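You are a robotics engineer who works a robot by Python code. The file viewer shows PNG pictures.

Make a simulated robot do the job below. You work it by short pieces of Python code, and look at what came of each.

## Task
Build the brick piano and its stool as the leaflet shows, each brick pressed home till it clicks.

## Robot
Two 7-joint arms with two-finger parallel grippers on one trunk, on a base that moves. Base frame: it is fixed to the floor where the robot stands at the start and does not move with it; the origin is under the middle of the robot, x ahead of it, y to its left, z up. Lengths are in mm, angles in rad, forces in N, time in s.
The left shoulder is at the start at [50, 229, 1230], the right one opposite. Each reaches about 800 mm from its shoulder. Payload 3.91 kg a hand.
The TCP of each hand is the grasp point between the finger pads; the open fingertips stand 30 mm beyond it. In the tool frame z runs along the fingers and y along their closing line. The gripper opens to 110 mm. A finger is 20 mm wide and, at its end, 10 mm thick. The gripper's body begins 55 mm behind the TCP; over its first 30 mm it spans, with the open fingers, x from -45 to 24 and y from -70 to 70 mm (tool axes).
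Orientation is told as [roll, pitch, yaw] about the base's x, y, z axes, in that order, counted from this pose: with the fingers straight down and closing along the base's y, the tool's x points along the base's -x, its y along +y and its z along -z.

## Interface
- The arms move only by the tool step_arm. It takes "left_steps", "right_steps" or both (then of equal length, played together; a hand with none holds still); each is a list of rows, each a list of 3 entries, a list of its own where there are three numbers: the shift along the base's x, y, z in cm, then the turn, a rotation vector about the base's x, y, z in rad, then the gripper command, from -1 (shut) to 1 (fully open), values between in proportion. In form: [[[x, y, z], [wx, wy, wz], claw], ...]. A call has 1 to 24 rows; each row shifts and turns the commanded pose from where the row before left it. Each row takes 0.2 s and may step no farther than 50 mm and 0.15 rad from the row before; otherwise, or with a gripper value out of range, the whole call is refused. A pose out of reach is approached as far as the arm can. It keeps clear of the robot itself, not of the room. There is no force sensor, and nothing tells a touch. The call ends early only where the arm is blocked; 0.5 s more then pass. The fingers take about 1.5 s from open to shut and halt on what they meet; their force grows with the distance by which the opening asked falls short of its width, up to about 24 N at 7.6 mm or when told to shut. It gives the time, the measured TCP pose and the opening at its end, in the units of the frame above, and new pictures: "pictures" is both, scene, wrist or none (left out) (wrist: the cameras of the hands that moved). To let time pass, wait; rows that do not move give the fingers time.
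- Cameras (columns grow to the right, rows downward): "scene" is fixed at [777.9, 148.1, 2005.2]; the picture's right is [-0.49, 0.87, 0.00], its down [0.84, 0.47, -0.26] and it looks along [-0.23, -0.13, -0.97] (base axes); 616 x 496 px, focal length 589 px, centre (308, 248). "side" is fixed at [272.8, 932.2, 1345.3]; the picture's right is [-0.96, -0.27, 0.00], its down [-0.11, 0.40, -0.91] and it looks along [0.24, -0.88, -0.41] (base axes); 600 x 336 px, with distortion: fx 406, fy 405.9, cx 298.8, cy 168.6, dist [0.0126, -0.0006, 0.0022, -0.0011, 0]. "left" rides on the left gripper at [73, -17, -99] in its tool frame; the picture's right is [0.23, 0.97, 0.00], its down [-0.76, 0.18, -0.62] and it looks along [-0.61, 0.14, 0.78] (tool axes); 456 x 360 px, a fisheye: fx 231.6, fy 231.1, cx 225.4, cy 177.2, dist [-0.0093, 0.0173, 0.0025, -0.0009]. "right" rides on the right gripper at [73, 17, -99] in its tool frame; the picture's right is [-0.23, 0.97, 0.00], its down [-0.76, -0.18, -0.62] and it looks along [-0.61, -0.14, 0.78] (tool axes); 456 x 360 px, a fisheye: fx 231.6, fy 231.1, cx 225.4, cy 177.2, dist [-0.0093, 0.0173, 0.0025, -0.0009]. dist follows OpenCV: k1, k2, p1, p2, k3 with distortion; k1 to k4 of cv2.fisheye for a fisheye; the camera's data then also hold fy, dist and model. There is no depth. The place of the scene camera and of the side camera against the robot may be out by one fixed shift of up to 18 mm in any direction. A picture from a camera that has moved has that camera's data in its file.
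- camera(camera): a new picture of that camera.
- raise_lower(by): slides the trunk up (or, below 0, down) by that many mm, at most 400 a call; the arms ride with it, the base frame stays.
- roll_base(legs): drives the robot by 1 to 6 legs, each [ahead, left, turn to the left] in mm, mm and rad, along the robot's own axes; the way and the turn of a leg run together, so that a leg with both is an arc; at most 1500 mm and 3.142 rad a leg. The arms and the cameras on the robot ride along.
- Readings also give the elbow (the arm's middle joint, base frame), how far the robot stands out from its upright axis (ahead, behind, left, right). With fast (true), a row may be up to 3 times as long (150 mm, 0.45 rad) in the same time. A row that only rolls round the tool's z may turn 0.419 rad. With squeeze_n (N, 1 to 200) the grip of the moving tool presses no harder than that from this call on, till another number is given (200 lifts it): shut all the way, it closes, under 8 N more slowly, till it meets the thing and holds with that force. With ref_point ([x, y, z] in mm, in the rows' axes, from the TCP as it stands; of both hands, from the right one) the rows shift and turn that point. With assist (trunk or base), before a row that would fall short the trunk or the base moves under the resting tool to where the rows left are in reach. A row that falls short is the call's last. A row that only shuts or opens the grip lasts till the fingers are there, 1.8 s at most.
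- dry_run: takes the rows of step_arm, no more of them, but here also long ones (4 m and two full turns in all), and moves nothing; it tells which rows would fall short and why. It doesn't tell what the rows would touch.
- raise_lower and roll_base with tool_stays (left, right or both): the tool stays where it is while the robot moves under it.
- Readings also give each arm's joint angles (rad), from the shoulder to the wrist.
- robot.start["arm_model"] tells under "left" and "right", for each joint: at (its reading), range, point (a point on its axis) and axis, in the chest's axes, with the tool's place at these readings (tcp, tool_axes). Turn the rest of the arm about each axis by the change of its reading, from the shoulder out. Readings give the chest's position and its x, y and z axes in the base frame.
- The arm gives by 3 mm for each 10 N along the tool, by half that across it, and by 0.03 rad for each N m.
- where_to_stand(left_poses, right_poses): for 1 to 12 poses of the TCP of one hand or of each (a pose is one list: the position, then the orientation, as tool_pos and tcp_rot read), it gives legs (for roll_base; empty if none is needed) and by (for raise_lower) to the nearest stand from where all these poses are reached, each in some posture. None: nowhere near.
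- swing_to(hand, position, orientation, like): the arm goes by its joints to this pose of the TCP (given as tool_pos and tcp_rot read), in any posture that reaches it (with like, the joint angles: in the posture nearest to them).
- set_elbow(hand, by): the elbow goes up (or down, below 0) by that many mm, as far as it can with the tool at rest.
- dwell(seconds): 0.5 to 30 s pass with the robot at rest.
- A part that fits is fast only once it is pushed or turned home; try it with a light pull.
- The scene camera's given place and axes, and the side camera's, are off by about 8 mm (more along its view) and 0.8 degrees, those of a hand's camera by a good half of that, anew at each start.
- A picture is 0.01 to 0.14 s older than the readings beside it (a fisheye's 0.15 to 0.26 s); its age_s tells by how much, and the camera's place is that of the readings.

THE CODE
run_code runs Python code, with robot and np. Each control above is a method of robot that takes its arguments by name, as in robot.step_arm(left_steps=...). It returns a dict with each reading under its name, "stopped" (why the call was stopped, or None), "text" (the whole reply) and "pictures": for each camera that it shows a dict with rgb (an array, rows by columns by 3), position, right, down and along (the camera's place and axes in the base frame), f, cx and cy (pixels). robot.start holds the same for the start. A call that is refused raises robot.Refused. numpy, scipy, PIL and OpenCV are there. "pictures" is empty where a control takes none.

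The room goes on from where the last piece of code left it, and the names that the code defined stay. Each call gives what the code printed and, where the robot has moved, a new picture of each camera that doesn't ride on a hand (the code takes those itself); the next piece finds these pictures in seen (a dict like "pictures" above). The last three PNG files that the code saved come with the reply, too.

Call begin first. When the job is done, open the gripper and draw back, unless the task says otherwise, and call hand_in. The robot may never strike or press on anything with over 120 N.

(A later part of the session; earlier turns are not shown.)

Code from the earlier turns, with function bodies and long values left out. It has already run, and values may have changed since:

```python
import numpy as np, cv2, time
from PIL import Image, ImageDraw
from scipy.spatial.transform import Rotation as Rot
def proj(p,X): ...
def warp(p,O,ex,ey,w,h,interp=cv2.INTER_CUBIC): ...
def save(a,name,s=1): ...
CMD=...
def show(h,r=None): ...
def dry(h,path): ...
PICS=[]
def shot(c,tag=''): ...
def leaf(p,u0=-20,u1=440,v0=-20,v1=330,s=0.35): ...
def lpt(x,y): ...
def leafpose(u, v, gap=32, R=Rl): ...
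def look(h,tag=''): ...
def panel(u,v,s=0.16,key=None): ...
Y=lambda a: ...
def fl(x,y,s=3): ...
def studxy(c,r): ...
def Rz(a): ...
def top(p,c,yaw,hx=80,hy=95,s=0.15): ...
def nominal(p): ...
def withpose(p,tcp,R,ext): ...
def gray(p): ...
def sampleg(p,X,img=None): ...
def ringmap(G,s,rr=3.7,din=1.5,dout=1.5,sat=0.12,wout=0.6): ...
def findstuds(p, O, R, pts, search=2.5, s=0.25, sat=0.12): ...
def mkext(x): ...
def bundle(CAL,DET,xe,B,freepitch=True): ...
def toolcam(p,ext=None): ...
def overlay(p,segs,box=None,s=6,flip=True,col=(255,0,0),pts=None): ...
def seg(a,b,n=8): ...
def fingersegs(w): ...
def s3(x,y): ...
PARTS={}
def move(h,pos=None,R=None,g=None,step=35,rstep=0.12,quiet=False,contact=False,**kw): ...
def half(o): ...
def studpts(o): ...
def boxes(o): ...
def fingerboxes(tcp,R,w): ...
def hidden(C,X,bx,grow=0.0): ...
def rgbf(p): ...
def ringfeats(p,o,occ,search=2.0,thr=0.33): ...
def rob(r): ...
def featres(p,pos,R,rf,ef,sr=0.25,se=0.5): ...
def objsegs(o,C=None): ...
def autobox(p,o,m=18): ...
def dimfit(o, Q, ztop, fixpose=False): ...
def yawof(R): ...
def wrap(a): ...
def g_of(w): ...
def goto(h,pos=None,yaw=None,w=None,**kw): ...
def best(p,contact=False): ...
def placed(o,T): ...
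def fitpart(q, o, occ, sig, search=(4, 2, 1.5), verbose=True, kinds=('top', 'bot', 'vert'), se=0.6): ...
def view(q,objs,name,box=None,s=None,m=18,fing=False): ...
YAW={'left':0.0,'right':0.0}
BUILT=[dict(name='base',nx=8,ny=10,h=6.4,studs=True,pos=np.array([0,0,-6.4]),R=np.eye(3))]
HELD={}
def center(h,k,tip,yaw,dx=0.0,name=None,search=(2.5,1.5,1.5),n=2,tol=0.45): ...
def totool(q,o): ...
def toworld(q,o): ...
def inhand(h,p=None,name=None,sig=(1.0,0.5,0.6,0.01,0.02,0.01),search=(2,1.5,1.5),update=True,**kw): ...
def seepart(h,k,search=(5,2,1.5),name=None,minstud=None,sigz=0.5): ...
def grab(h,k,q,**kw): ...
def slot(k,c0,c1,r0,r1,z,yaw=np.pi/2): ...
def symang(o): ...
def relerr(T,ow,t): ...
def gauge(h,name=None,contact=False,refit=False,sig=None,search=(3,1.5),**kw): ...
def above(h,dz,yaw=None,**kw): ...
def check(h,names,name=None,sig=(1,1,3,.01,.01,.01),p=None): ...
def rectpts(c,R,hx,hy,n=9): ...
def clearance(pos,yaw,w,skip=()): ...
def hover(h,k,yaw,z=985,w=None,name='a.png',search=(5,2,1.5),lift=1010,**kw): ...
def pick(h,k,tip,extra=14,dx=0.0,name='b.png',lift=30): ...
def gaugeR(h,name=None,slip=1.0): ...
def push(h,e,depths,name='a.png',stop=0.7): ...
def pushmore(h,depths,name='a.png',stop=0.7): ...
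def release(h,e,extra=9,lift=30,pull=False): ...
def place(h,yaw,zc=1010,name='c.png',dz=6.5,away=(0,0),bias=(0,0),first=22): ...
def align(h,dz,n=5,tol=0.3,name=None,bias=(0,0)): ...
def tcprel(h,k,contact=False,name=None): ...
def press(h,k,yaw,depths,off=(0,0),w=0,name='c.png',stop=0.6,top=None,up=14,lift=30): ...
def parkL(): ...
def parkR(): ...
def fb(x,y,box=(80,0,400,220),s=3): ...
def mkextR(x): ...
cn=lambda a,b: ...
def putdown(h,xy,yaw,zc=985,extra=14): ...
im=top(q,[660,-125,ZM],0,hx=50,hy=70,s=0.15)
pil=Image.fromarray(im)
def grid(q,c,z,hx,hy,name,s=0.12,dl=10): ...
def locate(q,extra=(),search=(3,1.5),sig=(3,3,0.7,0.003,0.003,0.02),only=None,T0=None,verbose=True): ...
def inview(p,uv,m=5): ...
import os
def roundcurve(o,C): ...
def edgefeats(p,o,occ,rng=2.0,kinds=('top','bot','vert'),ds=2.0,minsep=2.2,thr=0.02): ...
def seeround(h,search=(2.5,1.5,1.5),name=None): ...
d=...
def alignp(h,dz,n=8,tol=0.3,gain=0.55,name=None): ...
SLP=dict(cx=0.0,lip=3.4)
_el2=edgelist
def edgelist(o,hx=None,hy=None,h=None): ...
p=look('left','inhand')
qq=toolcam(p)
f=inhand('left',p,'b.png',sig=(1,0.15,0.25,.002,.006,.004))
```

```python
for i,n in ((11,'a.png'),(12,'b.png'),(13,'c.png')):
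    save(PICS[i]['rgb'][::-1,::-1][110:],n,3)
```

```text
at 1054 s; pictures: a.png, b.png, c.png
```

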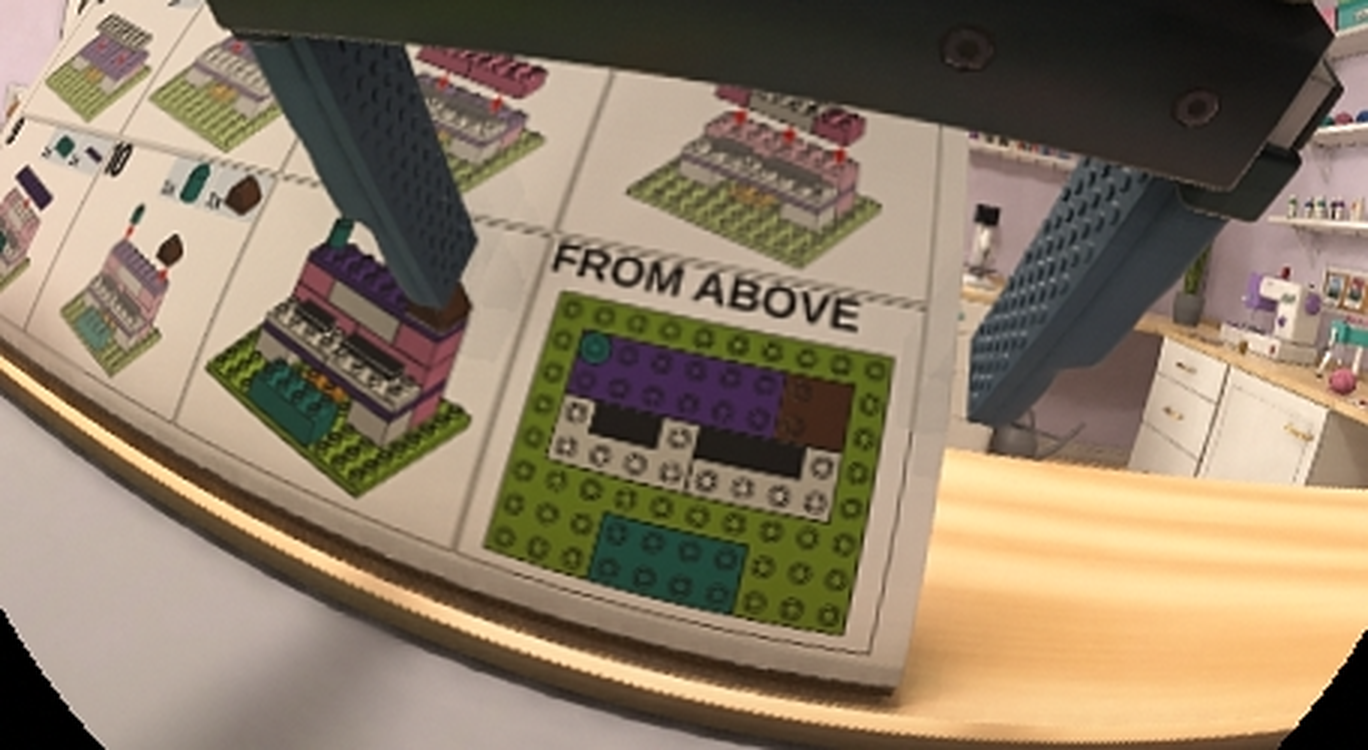

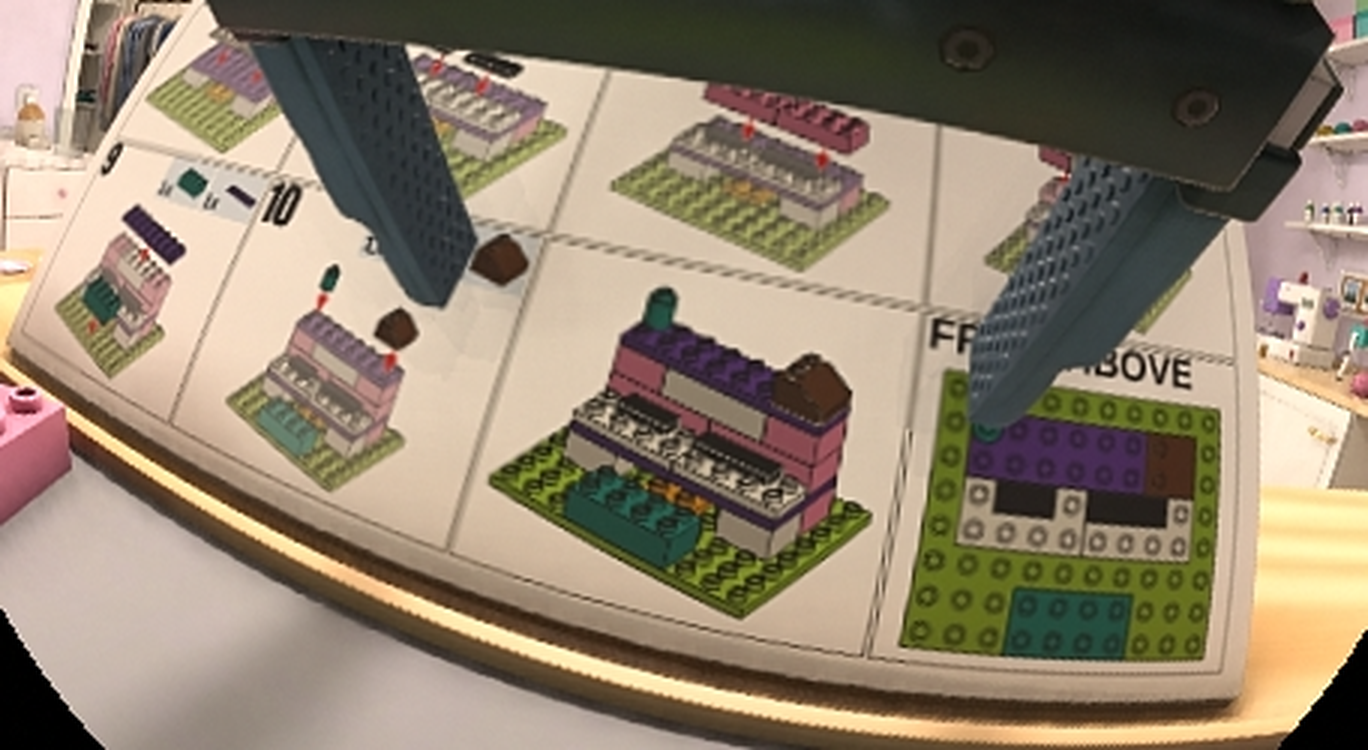

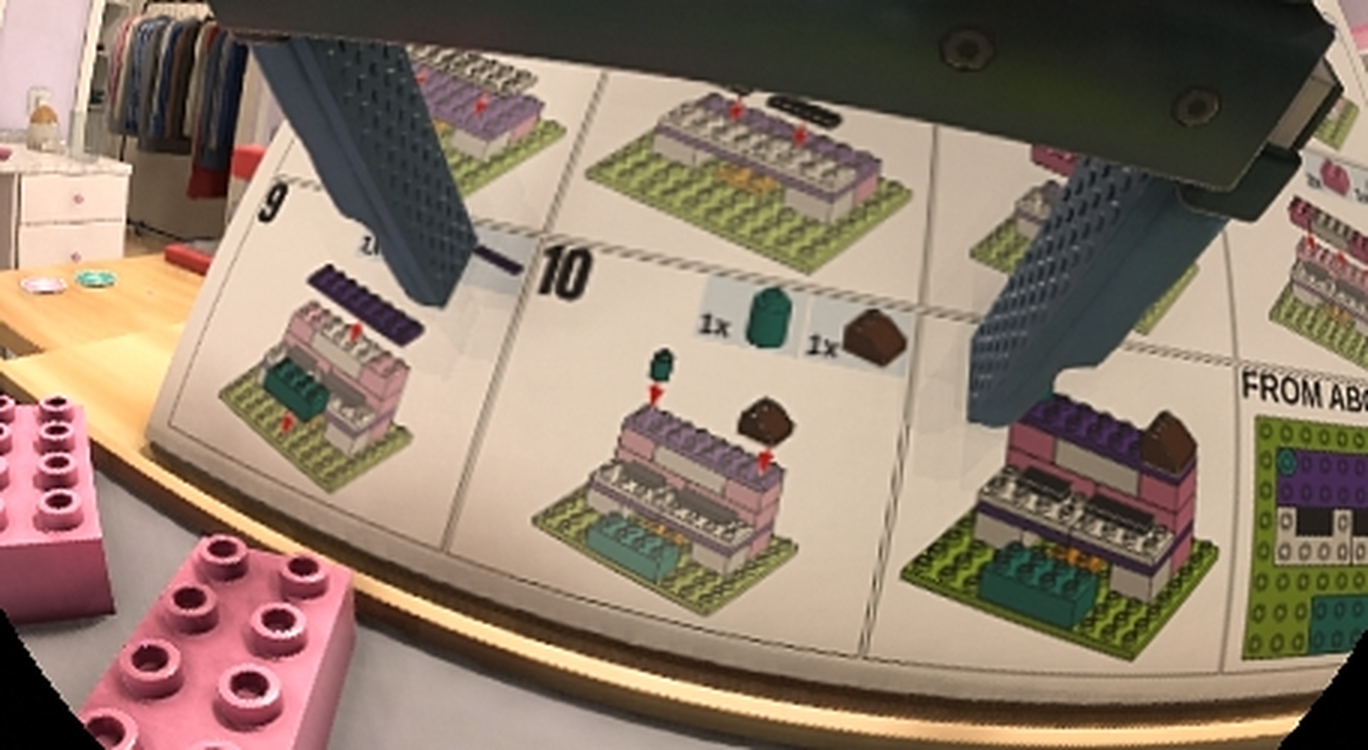

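```python
P=CMD['left'][0]; move('left',[P[0],P[1],1075],quiet=True)
q,T,e,da=place('left',np.pi/2,zc=1075,name='c.png',dz=6.2,first=20,sz=0.25)
print(HELD['left']['pos'],YAW)
```

```text
slope pos [-0.5  -0.17 36.09] d [0.17 0.03 0.02] turn(mrad) [-0.3 -0.3  1.1] studs 1 edges 58 rms 0.34 sd [0.14 0.1  0.21] [2.  2.9 2.8]
  off [-0.89 -0.05 23.67] yaw -8.2 tilt [-5.6  0.5] | plate [529.27 198.06 914.24] 0.0606 n=37 | tcp-cmd [-3.4  0.9 -0. ] w 30.4
  off [-0.46  0.13  6.59] yaw 7.2 tilt [-6.2  0.7] | plate [529.74 198.16 914.5 ] 0.0587 n=33 | tcp-cmd [-3.6  1.   0.2] w 30.4
  off [-0.37  0.13  6.62] yaw -1.7 tilt [-6.2  1.5] | plate [529.84 198.16 914.38] 0.0592 n=33 | tcp-cmd [-3.8  1.1  0.6] w 30.4
  off [-0.38  0.13  6.61] yaw -1.5 tilt [-6.3  1.6] | plate [529.94 198.08 914.23] 0.0608 n=33 | tcp-cmd [-4.1  1.1  0.9] w 30.4
  off [ 0.95 -0.33  6.59] yaw -1.5 tilt [-5.5  1. ] | plate [529.15 198.54 913.87] 0.0601 n=32 | tcp-cmd [-3.2  1.6  0.6] w 30.4
  off [-0.52  0.12  5.56] yaw 7.4 tilt [-7.1  0.9] | plate [530.22 198.18 914.2 ] 0.0582 n=33 | tcp-cmd [-3.1  1.2 -0.4] w 30.4
  off [0.48 0.44 5.65] yaw -1.6 tilt [-4.9  0.7] | plate [529.76 197.15 914.43] 0.0594 n=32 | tcp-cmd [-2.4  0.1 -0.5] w 30.4
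[-0.4970995  -0.16725132 36.09377533] {'left': 1.6309283876223533, 'right': 0.0}
at 1066 s; pictures: scene, side, c.png
```

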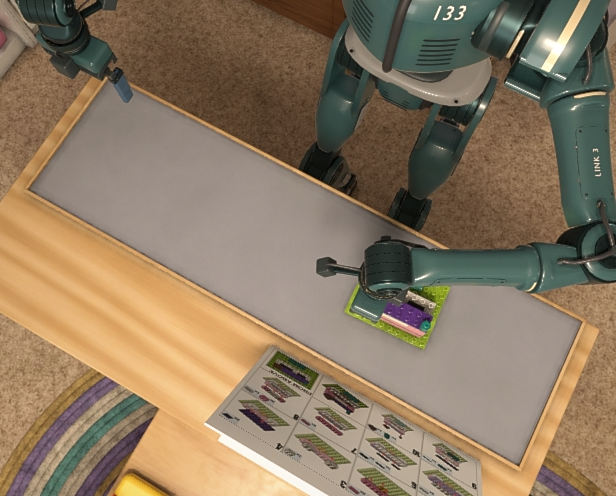

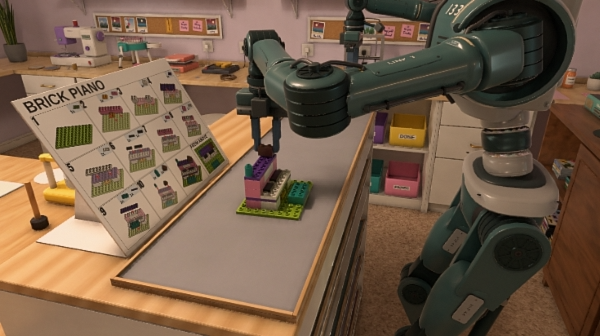

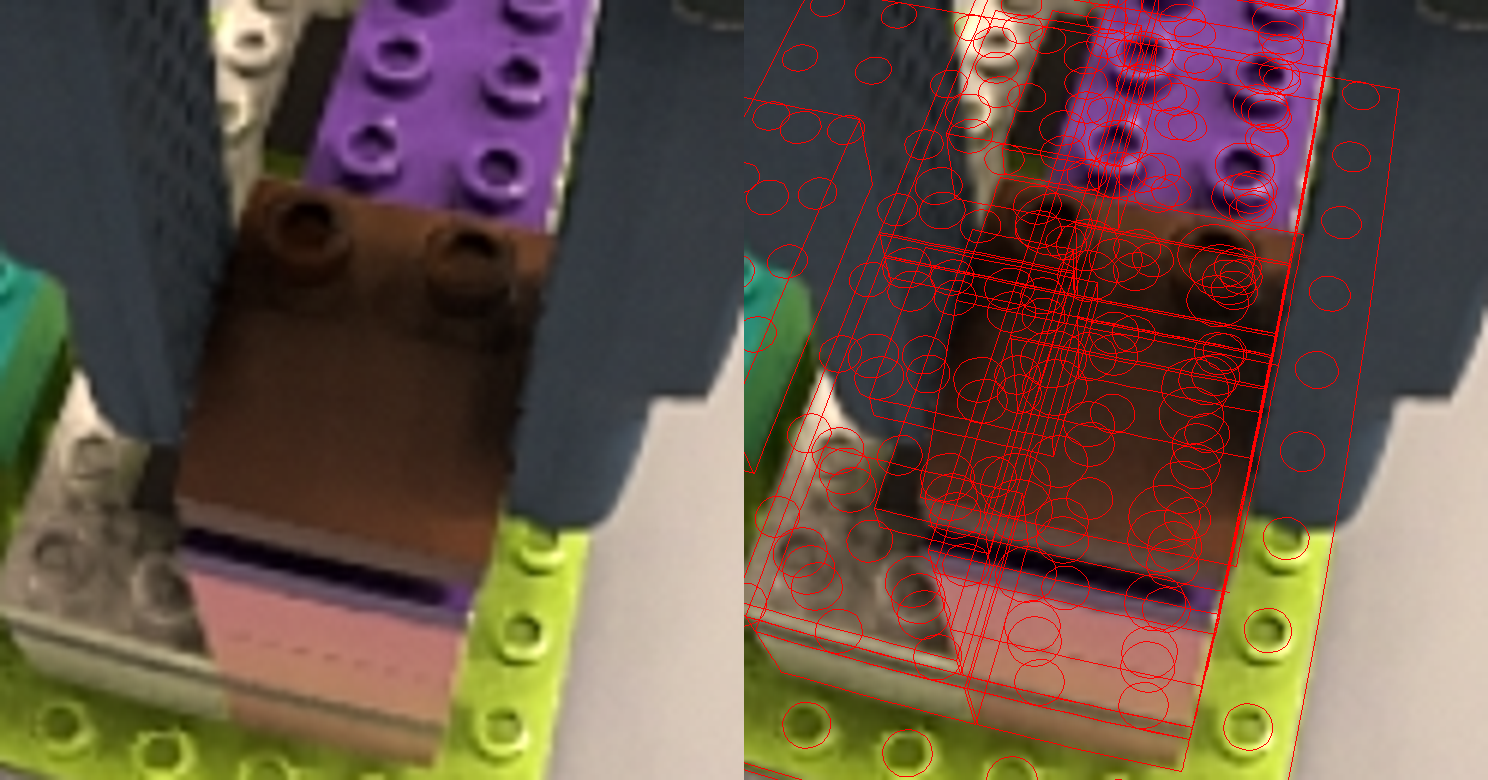

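```python
h='left'
q,T,e,da=alignp(h,5.8,n=10,tol=0.27)
if np.hypot(e[0],e[1])<0.45 and abs(da)<0.012:
    e=push(h,e,[2.5],'a.png')
```

```text
off [0.52 0.59 6.62] yaw -1.7 tilt [-6.6  0.7] | plate [530.03 197.64 914.07] 0.0596 n=32 | tcp-cmd [-1.6  1.4  0.8] w 30.4
  off [0.47 0.6  6.49] yaw -1.6 tilt [-6.4  0.9] | plate [529.94 197.41 913.99] 0.0595 n=32 | tcp-cmd [-1.3  1.7  0.9] w 30.4
  off [-0.48  0.    5.46] yaw -2.2 tilt [-5.7  0.8] | plate [530.12 197.71 914.75] 0.0601 n=33 | tcp-cmd [-2.4  1.9  0.8] w 30.4
  off [ 0.08 -0.7   6.5 ] yaw -1.4 tilt [-5.8  0.9] | plate [529.68 198.02 913.98] 0.0593 n=33 | tcp-cmd [-2.8  0.9  1.2] w 30.4
  off [-0.46  0.01  5.36] yaw -2.5 tilt [-6.   1.1] | plate [529.96 197.95 914.75] 0.0592 n=33 | tcp-cmd [-3.4  1.4  0.8] w 30.4
  off [0.37 0.   5.89] yaw -1.9 tilt [-6.3  0.3] | plate [529.91 197.95 914.06] 0.0598 n=33 | tcp-cmd [-1.9  1.5  0. ] w 30.4
  off [0.36 0.15 5.79] yaw -1.6 tilt [-6.4  0.9] | plate [529.88 197.86 914.12] 0.0594 n=33 | tcp-cmd [-1.7  1.6  0. ] w 30.4
cmd 2.5  off [ 0.26 -0.01  3.5 ] yaw -2.9 tilt [-3.1  1.9] | plate [528.03 198.37 914.51] 0.0600 n=32 | tcp-cmd [-2.5  1.2  1.8] w 30.4
       slip [-0.09  0.08  0.28] turn [-0. -1.  1.] tcp z 1024.8
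at 1074 s; pictures: scene, side, a.png
```

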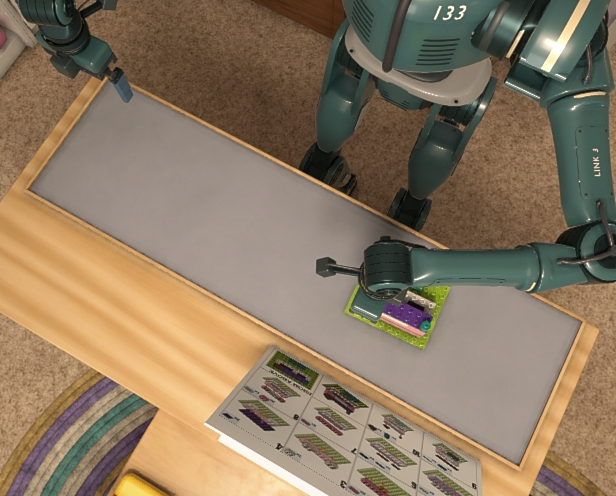

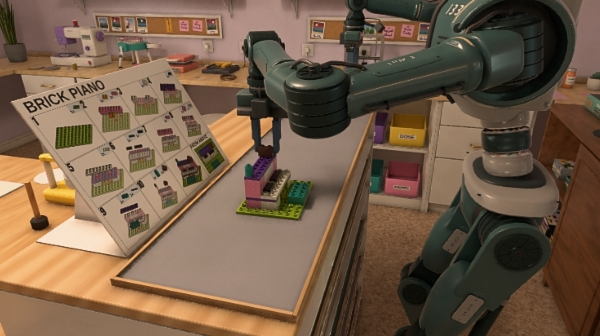

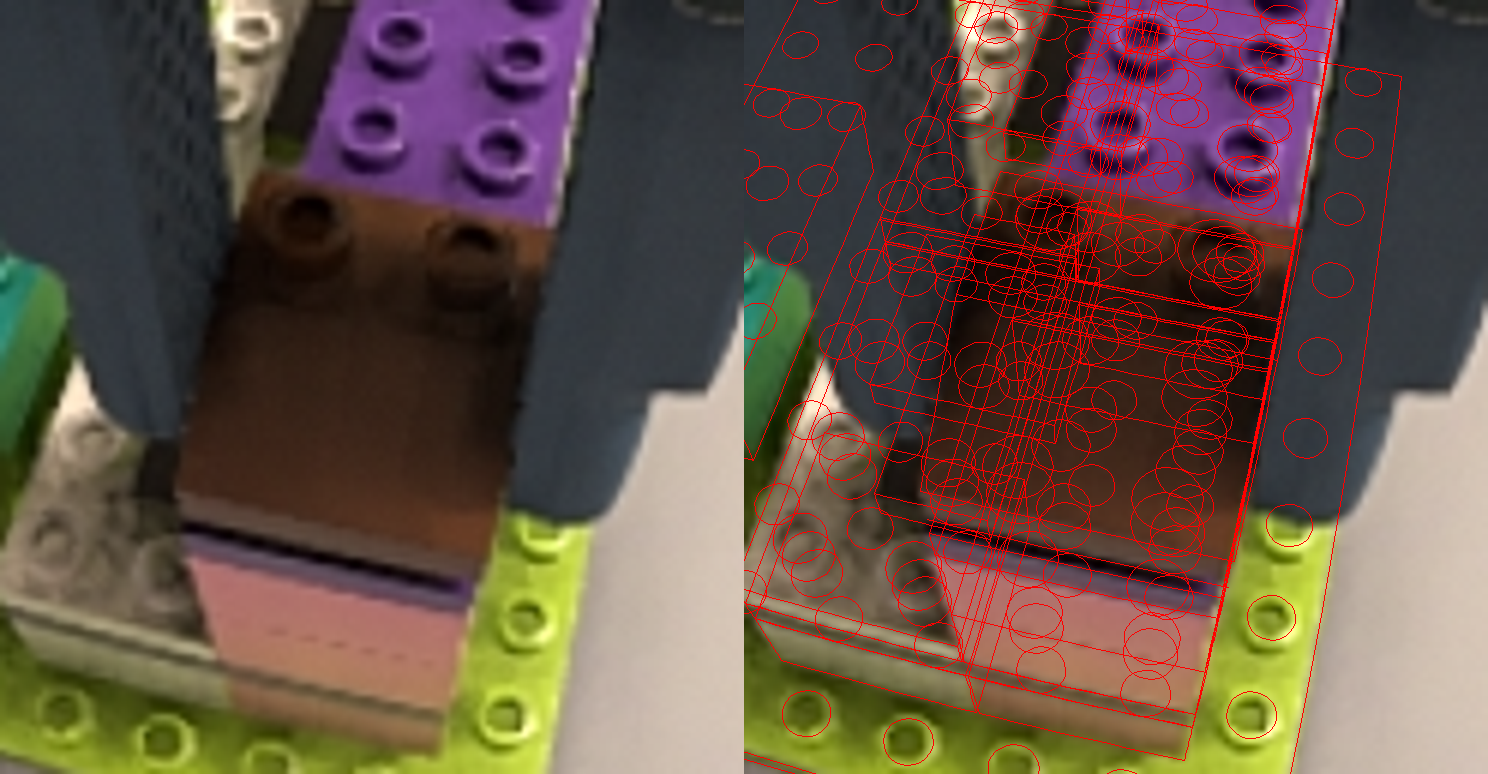

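```python
e=pushmore('left',[0,-2.5,-4.5,-6,-7.5],'a.png')
```

```text
cmd 0  off [0.32 0.07 3.43] yaw -3.0 tilt [-3.2  1.8] | plate [528.   198.33 914.47] 0.0598 n=33 | tcp-cmd [-2.5  1.2  4.2] w 30.4
       slip [-0.11  0.04  0.3 ] turn [-0. -1.  1.] tcp z 1024.7
cmd -2.5  off [0.28 0.   3.46] yaw -3.0 tilt [-2.7  1.7] | plate [528.01 198.25 914.45] 0.0600 n=32 | tcp-cmd [-2.5  1.1  6.7] w 30.4
       slip [-0.09  0.07  0.27] turn [-0. -1.  1.] tcp z 1024.7
cmd -4.5  off [0.29 0.01 3.42] yaw -3.8 tilt [-1.4 -0.6] | plate [528.03 198.35 914.42] 0.0585 n=33 | tcp-cmd [-2.7  1.   8.7] w 30.4
       slip [-0.12  0.04  0.35] turn [-0. -1.  2.] tcp z 1024.7
cmd -6  off [-0.39  0.12 -0.36] yaw -3.1 tilt [-9.1 -1.7] | plate [529.33 198.37 915.3 ] 0.0611 n=33 | tcp-cmd [-2.1  1.3  7. ] w 30.4
       slip [0.03 0.06 0.14] turn [-0.  0.  1.] tcp z 1021.5
HOME
at 1078 s; pictures: scene, side, a.png
```

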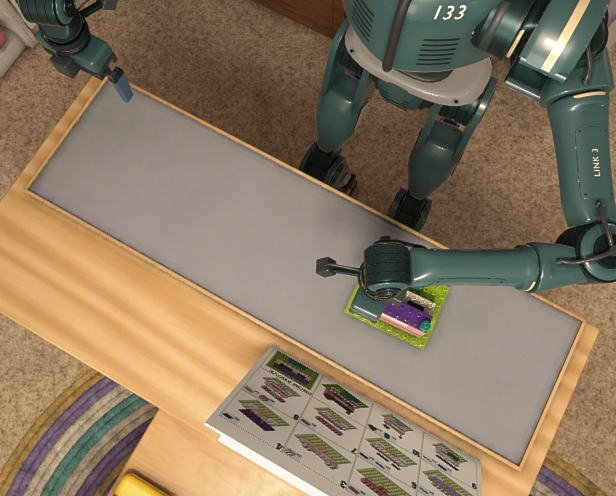

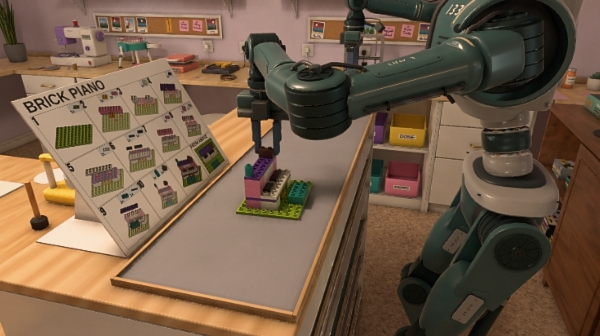

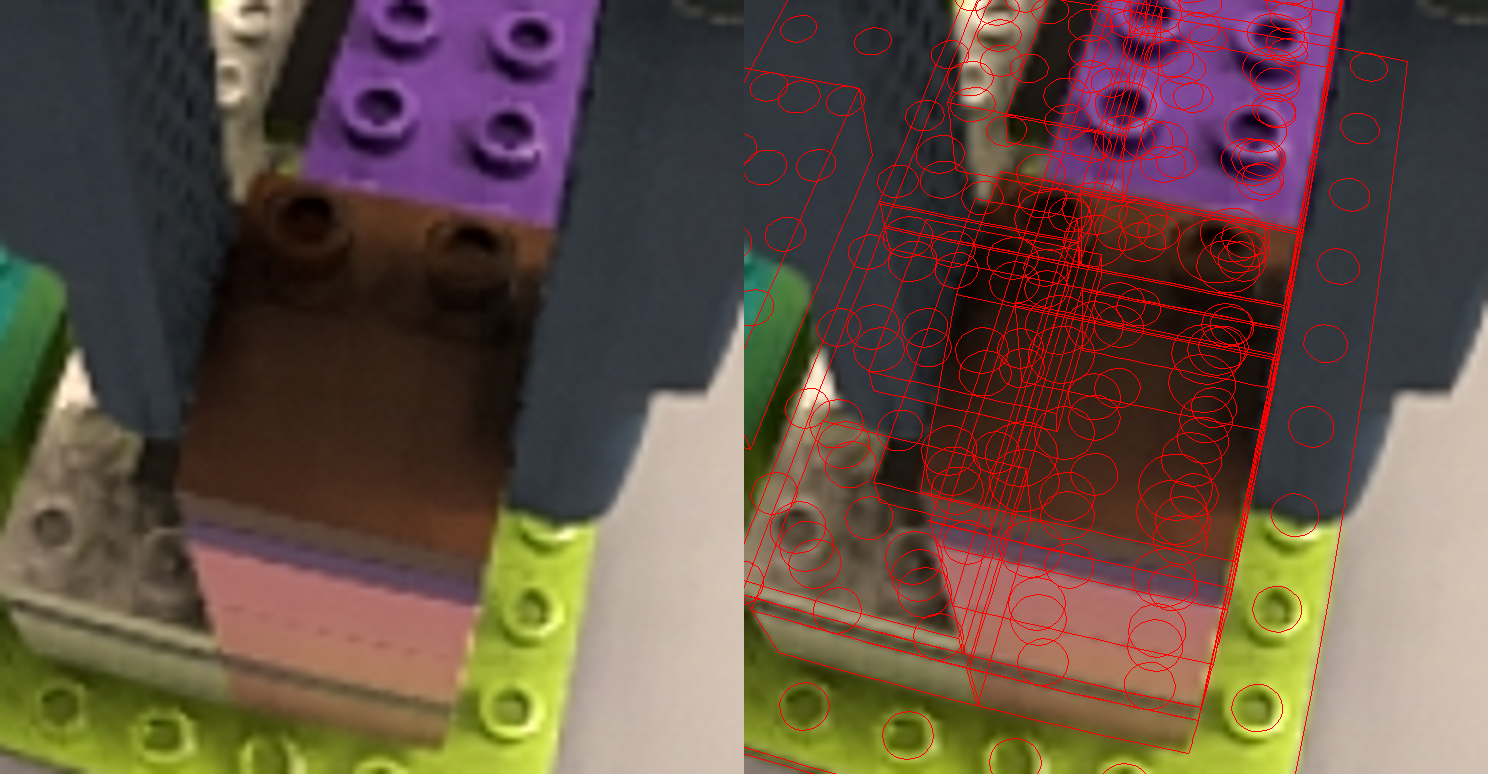

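```python
release('left',e,extra=12,lift=34)
goto('left',w=110,quiet=True)
q,T,F=check('left',['slope'],None)
P=CMD['left'][0]; move('left',[P[0],P[1],1075],quiet=True)
goto('left',[555,200,1075],0.06,quiet=True)
q=best(look('left','final')); T,n=locate(q)
save(q['rgb'][::-1,::-1][130:330,110:350],'a.png',4)
for o in BUILT[1:]:
    if o['name'] in ('teal','long','round','slope','wplA','wplB','tile2','tile3'):
        check('left',[o['name']],None,p=q)
```

```text
plate [530.22 198.1  914.27] yaw 0.0577 tilt [3.3 0.4] studs 65 rms 0.12px
  CHECK slope off [-0.53 -0.08  0.01] yaw -2.5 tilt [-2.5  4.9] studs 2 edges 70 sdz 0.48
  plate [529.76 198.07 913.68] yaw 0.0600 tilt [1.  1.1] studs 58 rms 0.15px
  plate [530.72 197.52 913.36] yaw 0.0596 tilt [0.3 0.7] studs 51 rms 0.15px
  CHECK wplA off [-0.24  0.02 -0.54] yaw -0.6 tilt [0.8 2.5] studs 6 edges 15 sdz 0.95
  plate [530.73 197.54 913.32] yaw 0.0605 tilt [0.8 0.8] studs 52 rms 0.14px
  CHECK wplB off [-0.41 -0.08 -0.14] yaw -2.5 tilt [0.6 2.5] studs 5 edges 15 sdz 1.01
  plate [530.69 197.51 913.33] yaw 0.0598 tilt [0.4 0.6] studs 58 rms 0.15px
  CHECK tile2 off [-0.   -0.26 -0.65] yaw -0.3 tilt [-0.   0.1] studs 0 edges 7 sdz 2.35
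  plate [530.69 197.51 913.33] yaw 0.0598 tilt [0.4 0.6] studs 58 rms 0.15px
  CHECK tile3 off [ 0.   -0.33 -3.5 ] yaw 0.4 tilt [ 0.5 -0.1] studs 0 edges 14 sdz 1.56
  plate [530.59 197.47 913.42] yaw 0.0592 tilt [0.  0.7] studs 50 rms 0.16px
  CHECK teal off [ 0.11 -0.09  0.8 ] yaw 1.5 tilt [-1.6  2.7] studs 8 edges 79 sdz 0.61
  plate [530.67 197.51 913.18] yaw 0.0595 tilt [ 1.2 -0.4] studs 49 rms 0.14px
  CHECK long off [-0.01  0.02  0.19] yaw -0.1 tilt [-7.6  5.1] studs 9 edges 92 sdz 0.58
  plate [530.69 197.51 913.37] yaw 0.0598 tilt [0.3 0.7] studs 57 rms 0.15px
  CHECK round off [-0.41 -0.12  0.07] yaw -0.0 tilt [1.  0.1] studs 1 edges 25 sdz 1.25
  plate [530.69 197.52 913.25] yaw 0.0597 tilt [0.  0.3] studs 56 rms 0.15px
  CHECK slope off [ 0.59 -0.54 -1.34] yaw -3.7 tilt [-4.5  4.1] studs 2 edges 76 sdz 0.83
at 1086 s; pictures: scene, side, a.png
```

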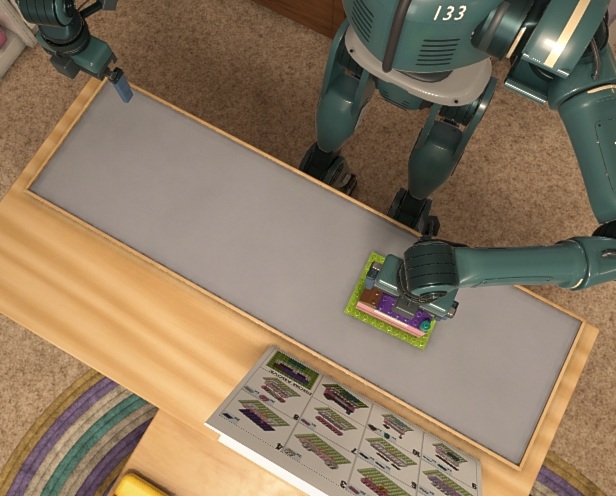

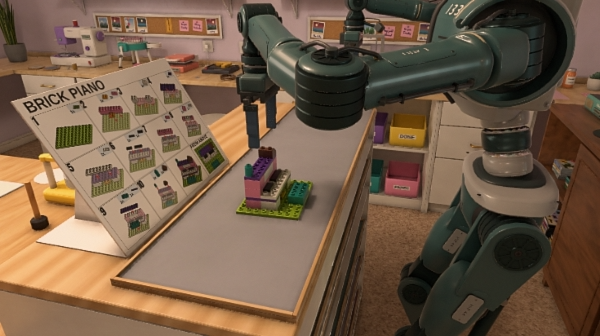

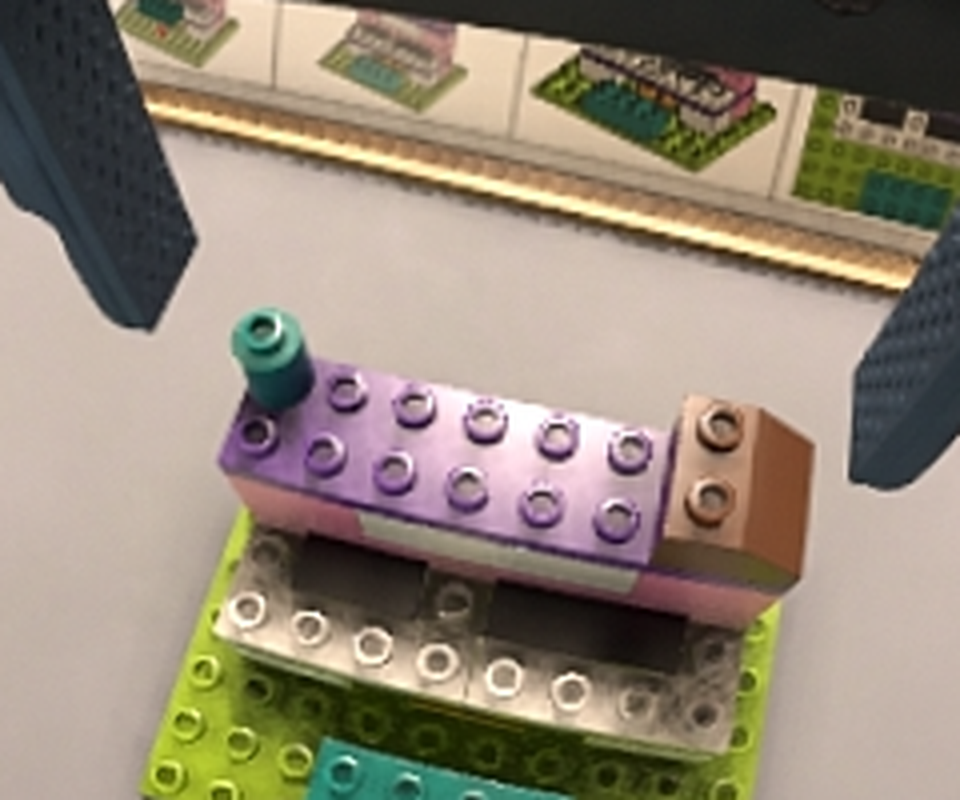

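```python
Rf=Rot.from_rotvec([0,-0.6,0]).as_matrix()@Y(0.06)
print(dry('left',[([470,197,1075],Y(0.06)),([470,197,1060],Rf),([470,197,1020],Rf)]))
move('left',[470,197,1075],quiet=True)
move('left',[470,197,1060],Rf,quiet=True)
move('left',[470,197,1020],step=15)
q=best(look('left','front')); T,n=locate(q,sig=(3,3,3,.01,.01,.02),search=(4,2,1.5))
save(q['rgb'][::-1,::-1][140:330,130:340],'a.png',5)
def face(q,T,x,y0,y1,z0,z1,name,s=0.12):
    im=warp(q,T[0]+T[1]@[x,y0,z1],T[1]@[0,-s,0],T[1]@[0,0,-s],int((y0-y1)/s),int((z1-z0)/s)); return im
im=face(q,T,16.2,75,-75,25,98,None); pil=Image.fromarray(im); d=ImageDraw.Draw(pil)
for z in (32,44.8,64,70.4,89.6): yy=(98-z)/0.12; d.line([0,yy,80,yy],fill=(255,0,0)); d.line([1170,yy,1250,yy],fill=(255,0,0))
pil.save('b.png')
```

```text
every row is in reach
time: 1088.6
left_tool_pos: [469.2, 196.7, 1061.4]
left_tcp_rot: [-0.036, -0.569, 0.068]
left_gripper_width: 109.4
left_joint angles: [1.358, 1.063, -1.388, 2.512, -2.201, 1.569, -1.669]
left_elbow: [301.4, 492.2, 1200.6]
right_tool_pos: [470.1, -447.0, 1089.1]
right_tcp_rot: [0.002, 0.002, 0.009]
right_gripper_width: 109.6
right_joint angles: [1.426, 1.48, -1.265, 1.847, 1.606, -1.731, 0.36]
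right_elbow: [186.4, -538.7, 1227.0]
left joints allow a turn about the tool's z of: [1.396, -5.061]
trunk travel left (down, up): [-451.0, 52.0]
robot x, y, heading: [90.5, -0.7, -0.005]
stands out: [426.0, 295.0, 551.0, 594.0]
chest position: [89.9, -0.3, 1229.9]
chest axes: [[1.0, 0.0, 0.0001], [0.0, 1.0, 0.0], [-0.0001, 0.0, 1.0]]
left t=1088.6 pos=[ 469.2  196.7 1061.4] rot=[-0.036, -0.569, 0.068] w=109.4 err=[-0.8 -0.3  1.4] rerr=[ 0.002  0.03  -0.002] stop=None
Traceback (most recent call last):
  File "code103", line 4, in <module>
    move('left',[470,197,1060],Rf,quiet=True)
    ~~~~^^^^^^^^^^^^^^^^^^^^^^^^^^^^^^^^^^^^^
RuntimeError: short
at 1089 s; pictures: scene, side
```

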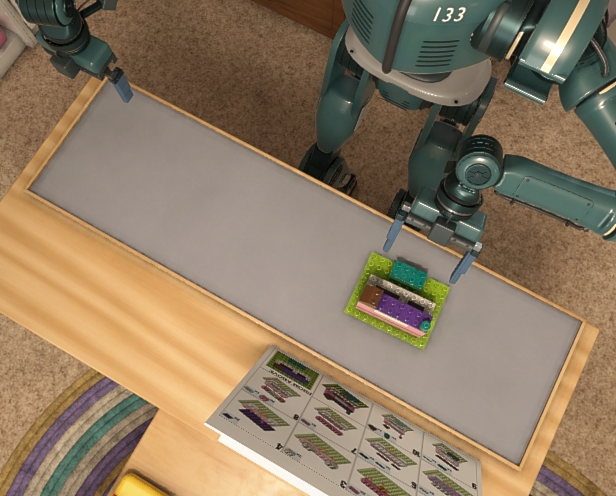

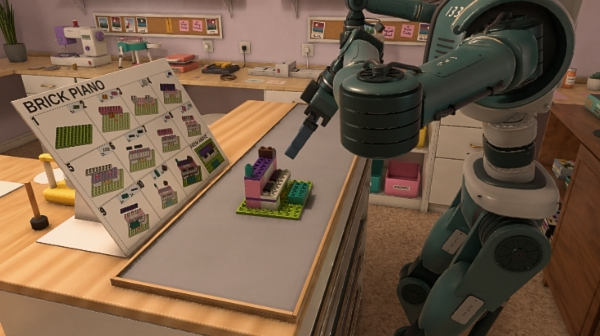

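```python
Rf=Rot.from_rotvec([0,-0.55,0]).as_matrix()@Y(0.06)
CMD['left'][1]=Rot.from_rotvec([0,-0.6,0]).as_matrix()@Y(0.06) if False else CMD['left'][1]
move('left',[490,197,1030],Rf,step=15,contact=True)
p=look('left','front'); q=best(p,True); T,n=locate(q,sig=(4,4,4,.02,.02,.02),search=(4,2,1.5))
save(q['rgb'][::-1,::-1][140:330,130:340],'a.png',5)
def face(q,T,x,y0,y1,z0,z1,name,s=0.12):
    im=warp(q,T[0]+T[1]@[x,y0,z1],T[1]@[0,-s,0],T[1]@[0,0,-s],int((y0-y1)/s),int((z1-z0)/s)); return im
im=face(q,T,16.2,75,-75,25,98,None); pil=Image.fromarray(im); d=ImageDraw.Draw(pil)
for z in (32,44.8,64,70.4,89.6): yy=(98-z)/0.12; d.line([0,yy,80,yy],fill=(255,0,0)); d.line([1170,yy,1250,yy],fill=(255,0,0))
pil.save('b.png')
```

```text
left t=1089.6 pos=[ 488.2  197.5 1030.4] rot=[-0.035, -0.545, 0.071] w=109.4 err=[-1.8  0.5  0.4] rerr=[0.001 0.004 0.002] stop=None
  plate [526.99 197.42 914.66] yaw 0.0555 tilt [0.2 4.1] studs 53 rms 0.15px
at 1090 s; pictures: scene, side, a.png, b.png
```

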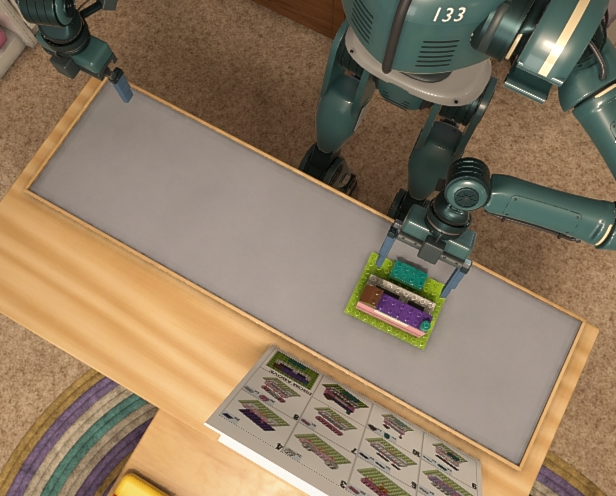

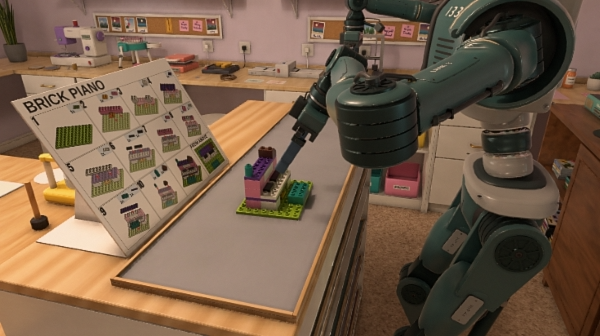

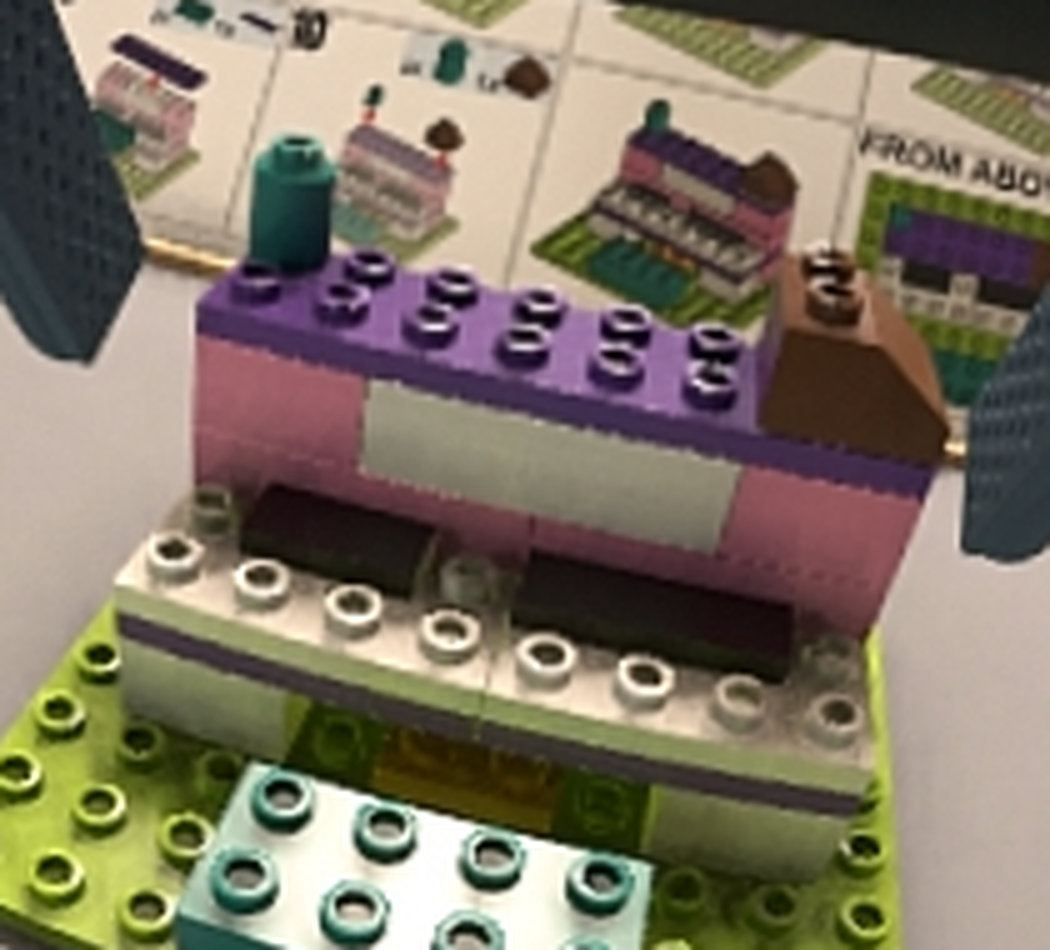

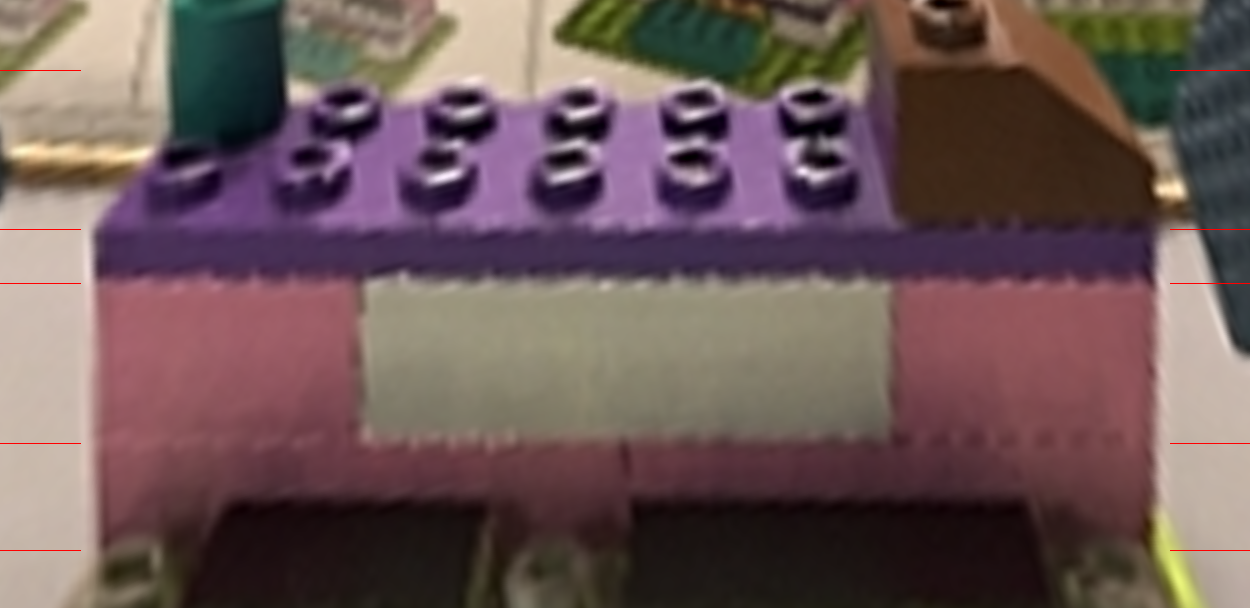

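```python
ims=[]
for x,z0,z1,zs in ((0.2,24,48,(32,38.4)),(-15.8,-4,38,(0,19.2,25.6,32)),(-63.8,-10,26,(-6.4,0,19.2))):
    im=face(q,T,x,75,-75,z0,z1,None); pil=Image.fromarray(im); d=ImageDraw.Draw(pil)
    for z in zs:
        yy=(z1-z)/0.12
        for a in (0,300,600,900,1190): d.line([a,yy,a+40,yy],fill=(255,0,0))
    ims.append(np.array(pil))
save(np.vstack(ims),'a.png')
move('left',[480,197,1075],step=20,quiet=True,contact=True)
move('left',[470,220,1090],Y(0.06),quiet=True,contact=True); YAW['left']=0.06
parkL()
r=robot.dwell(seconds=2); print(r['left_tool_pos'],r['left_gripper_width'],r['right_tool_pos'],r['right_gripper_width'])
s=shot('side'); save(s['rgb'][120:240,210:340],'b.png',7)
s=shot('scene'); save(s['rgb'][235:365,330:470],'c.png',6)
```

```text
[469.0, 400.2, 1090.1] 109.4 [470.2, -447.0, 1089.1] 109.6
at 1097 s; pictures: scene, side, a.png, b.png, c.png
```

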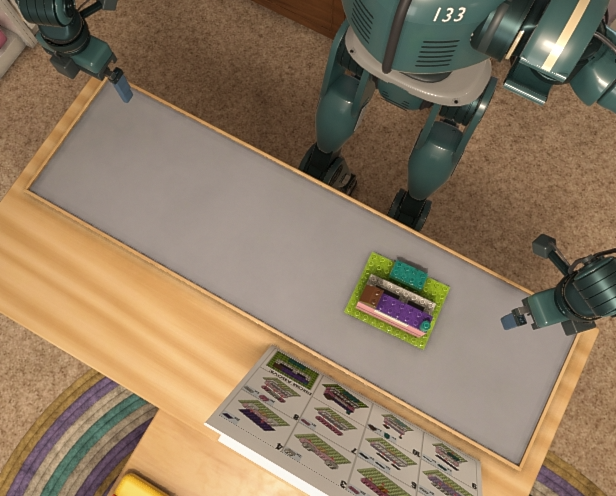

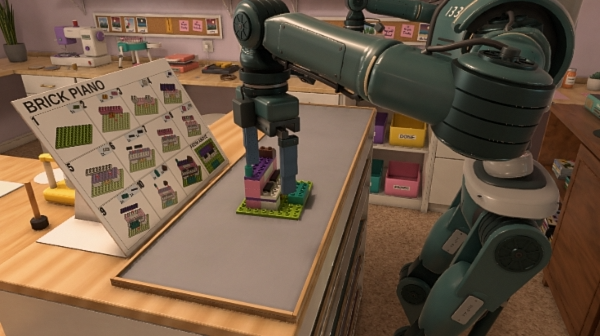

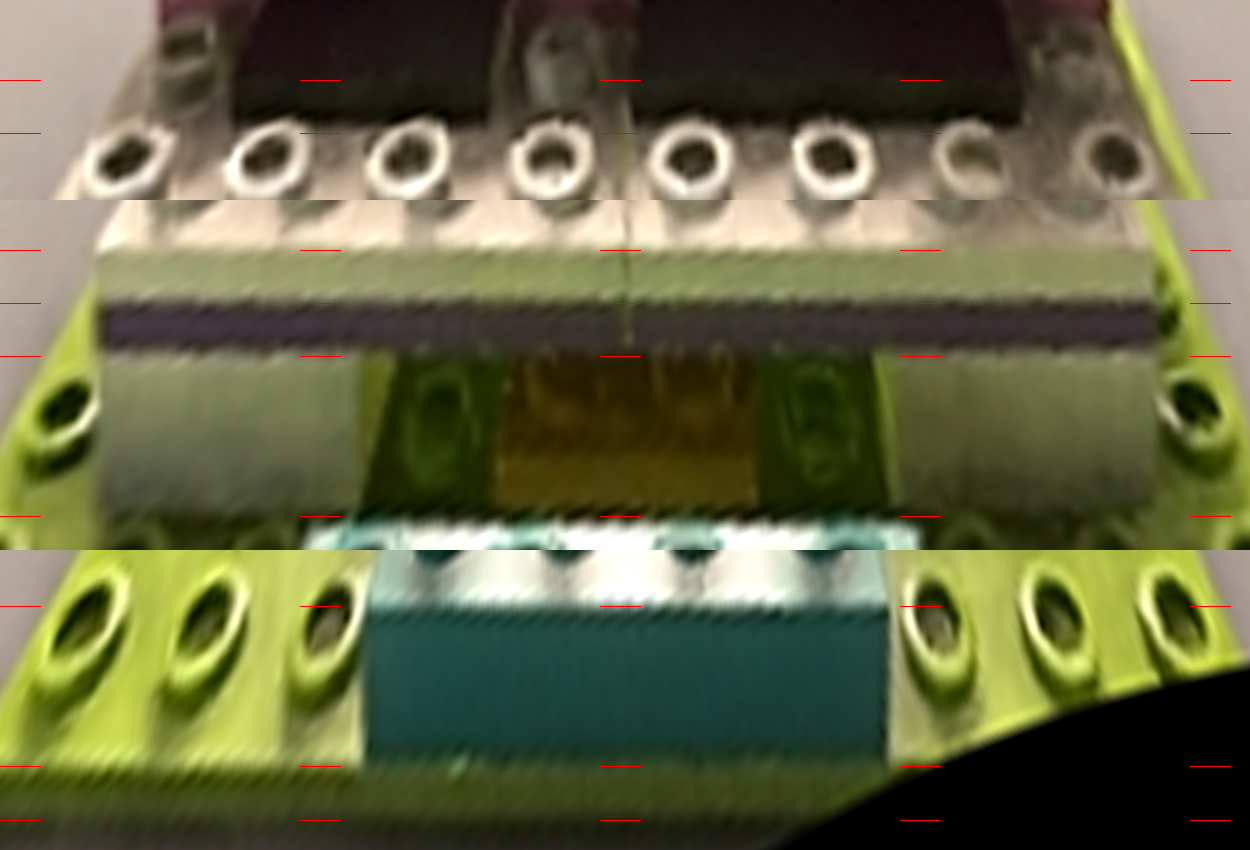

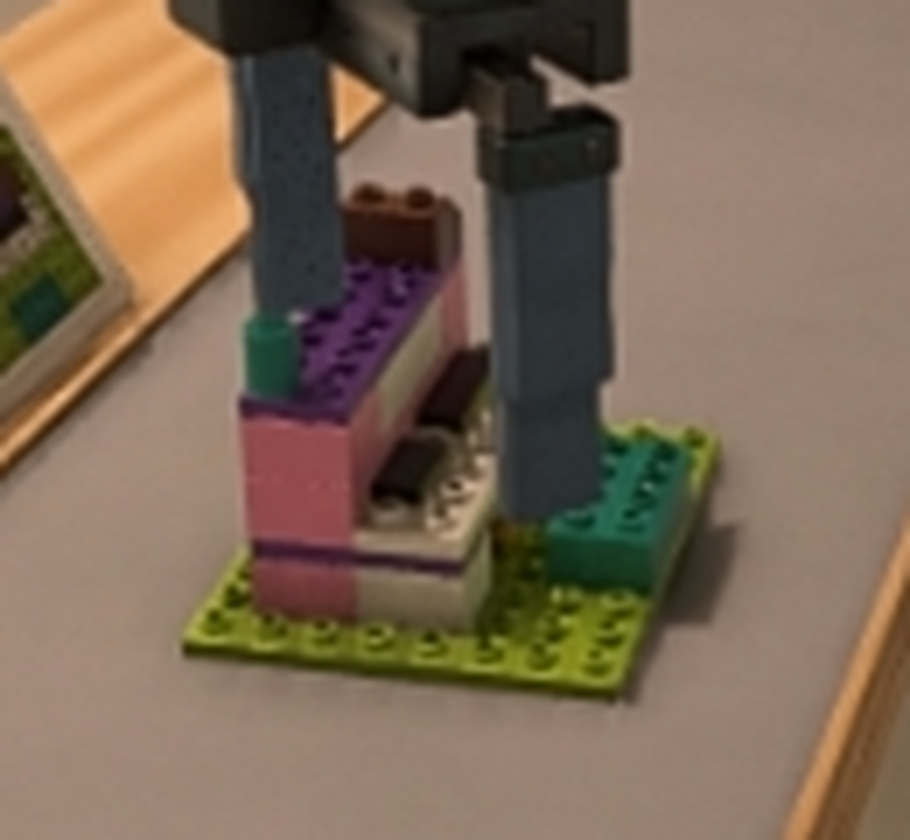

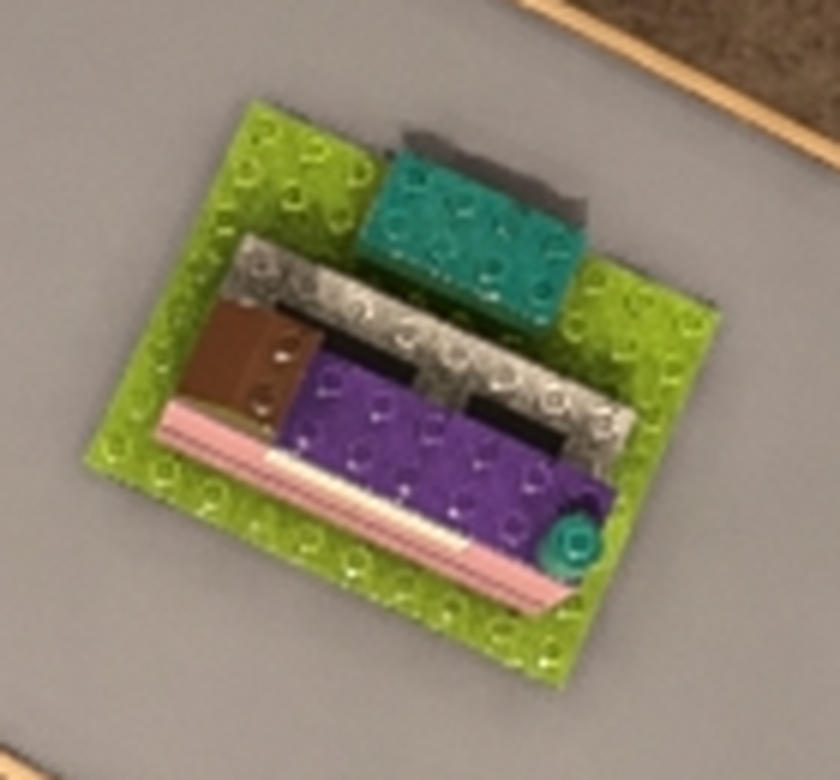

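Request:
hand_in()

```text
Handed in.
```

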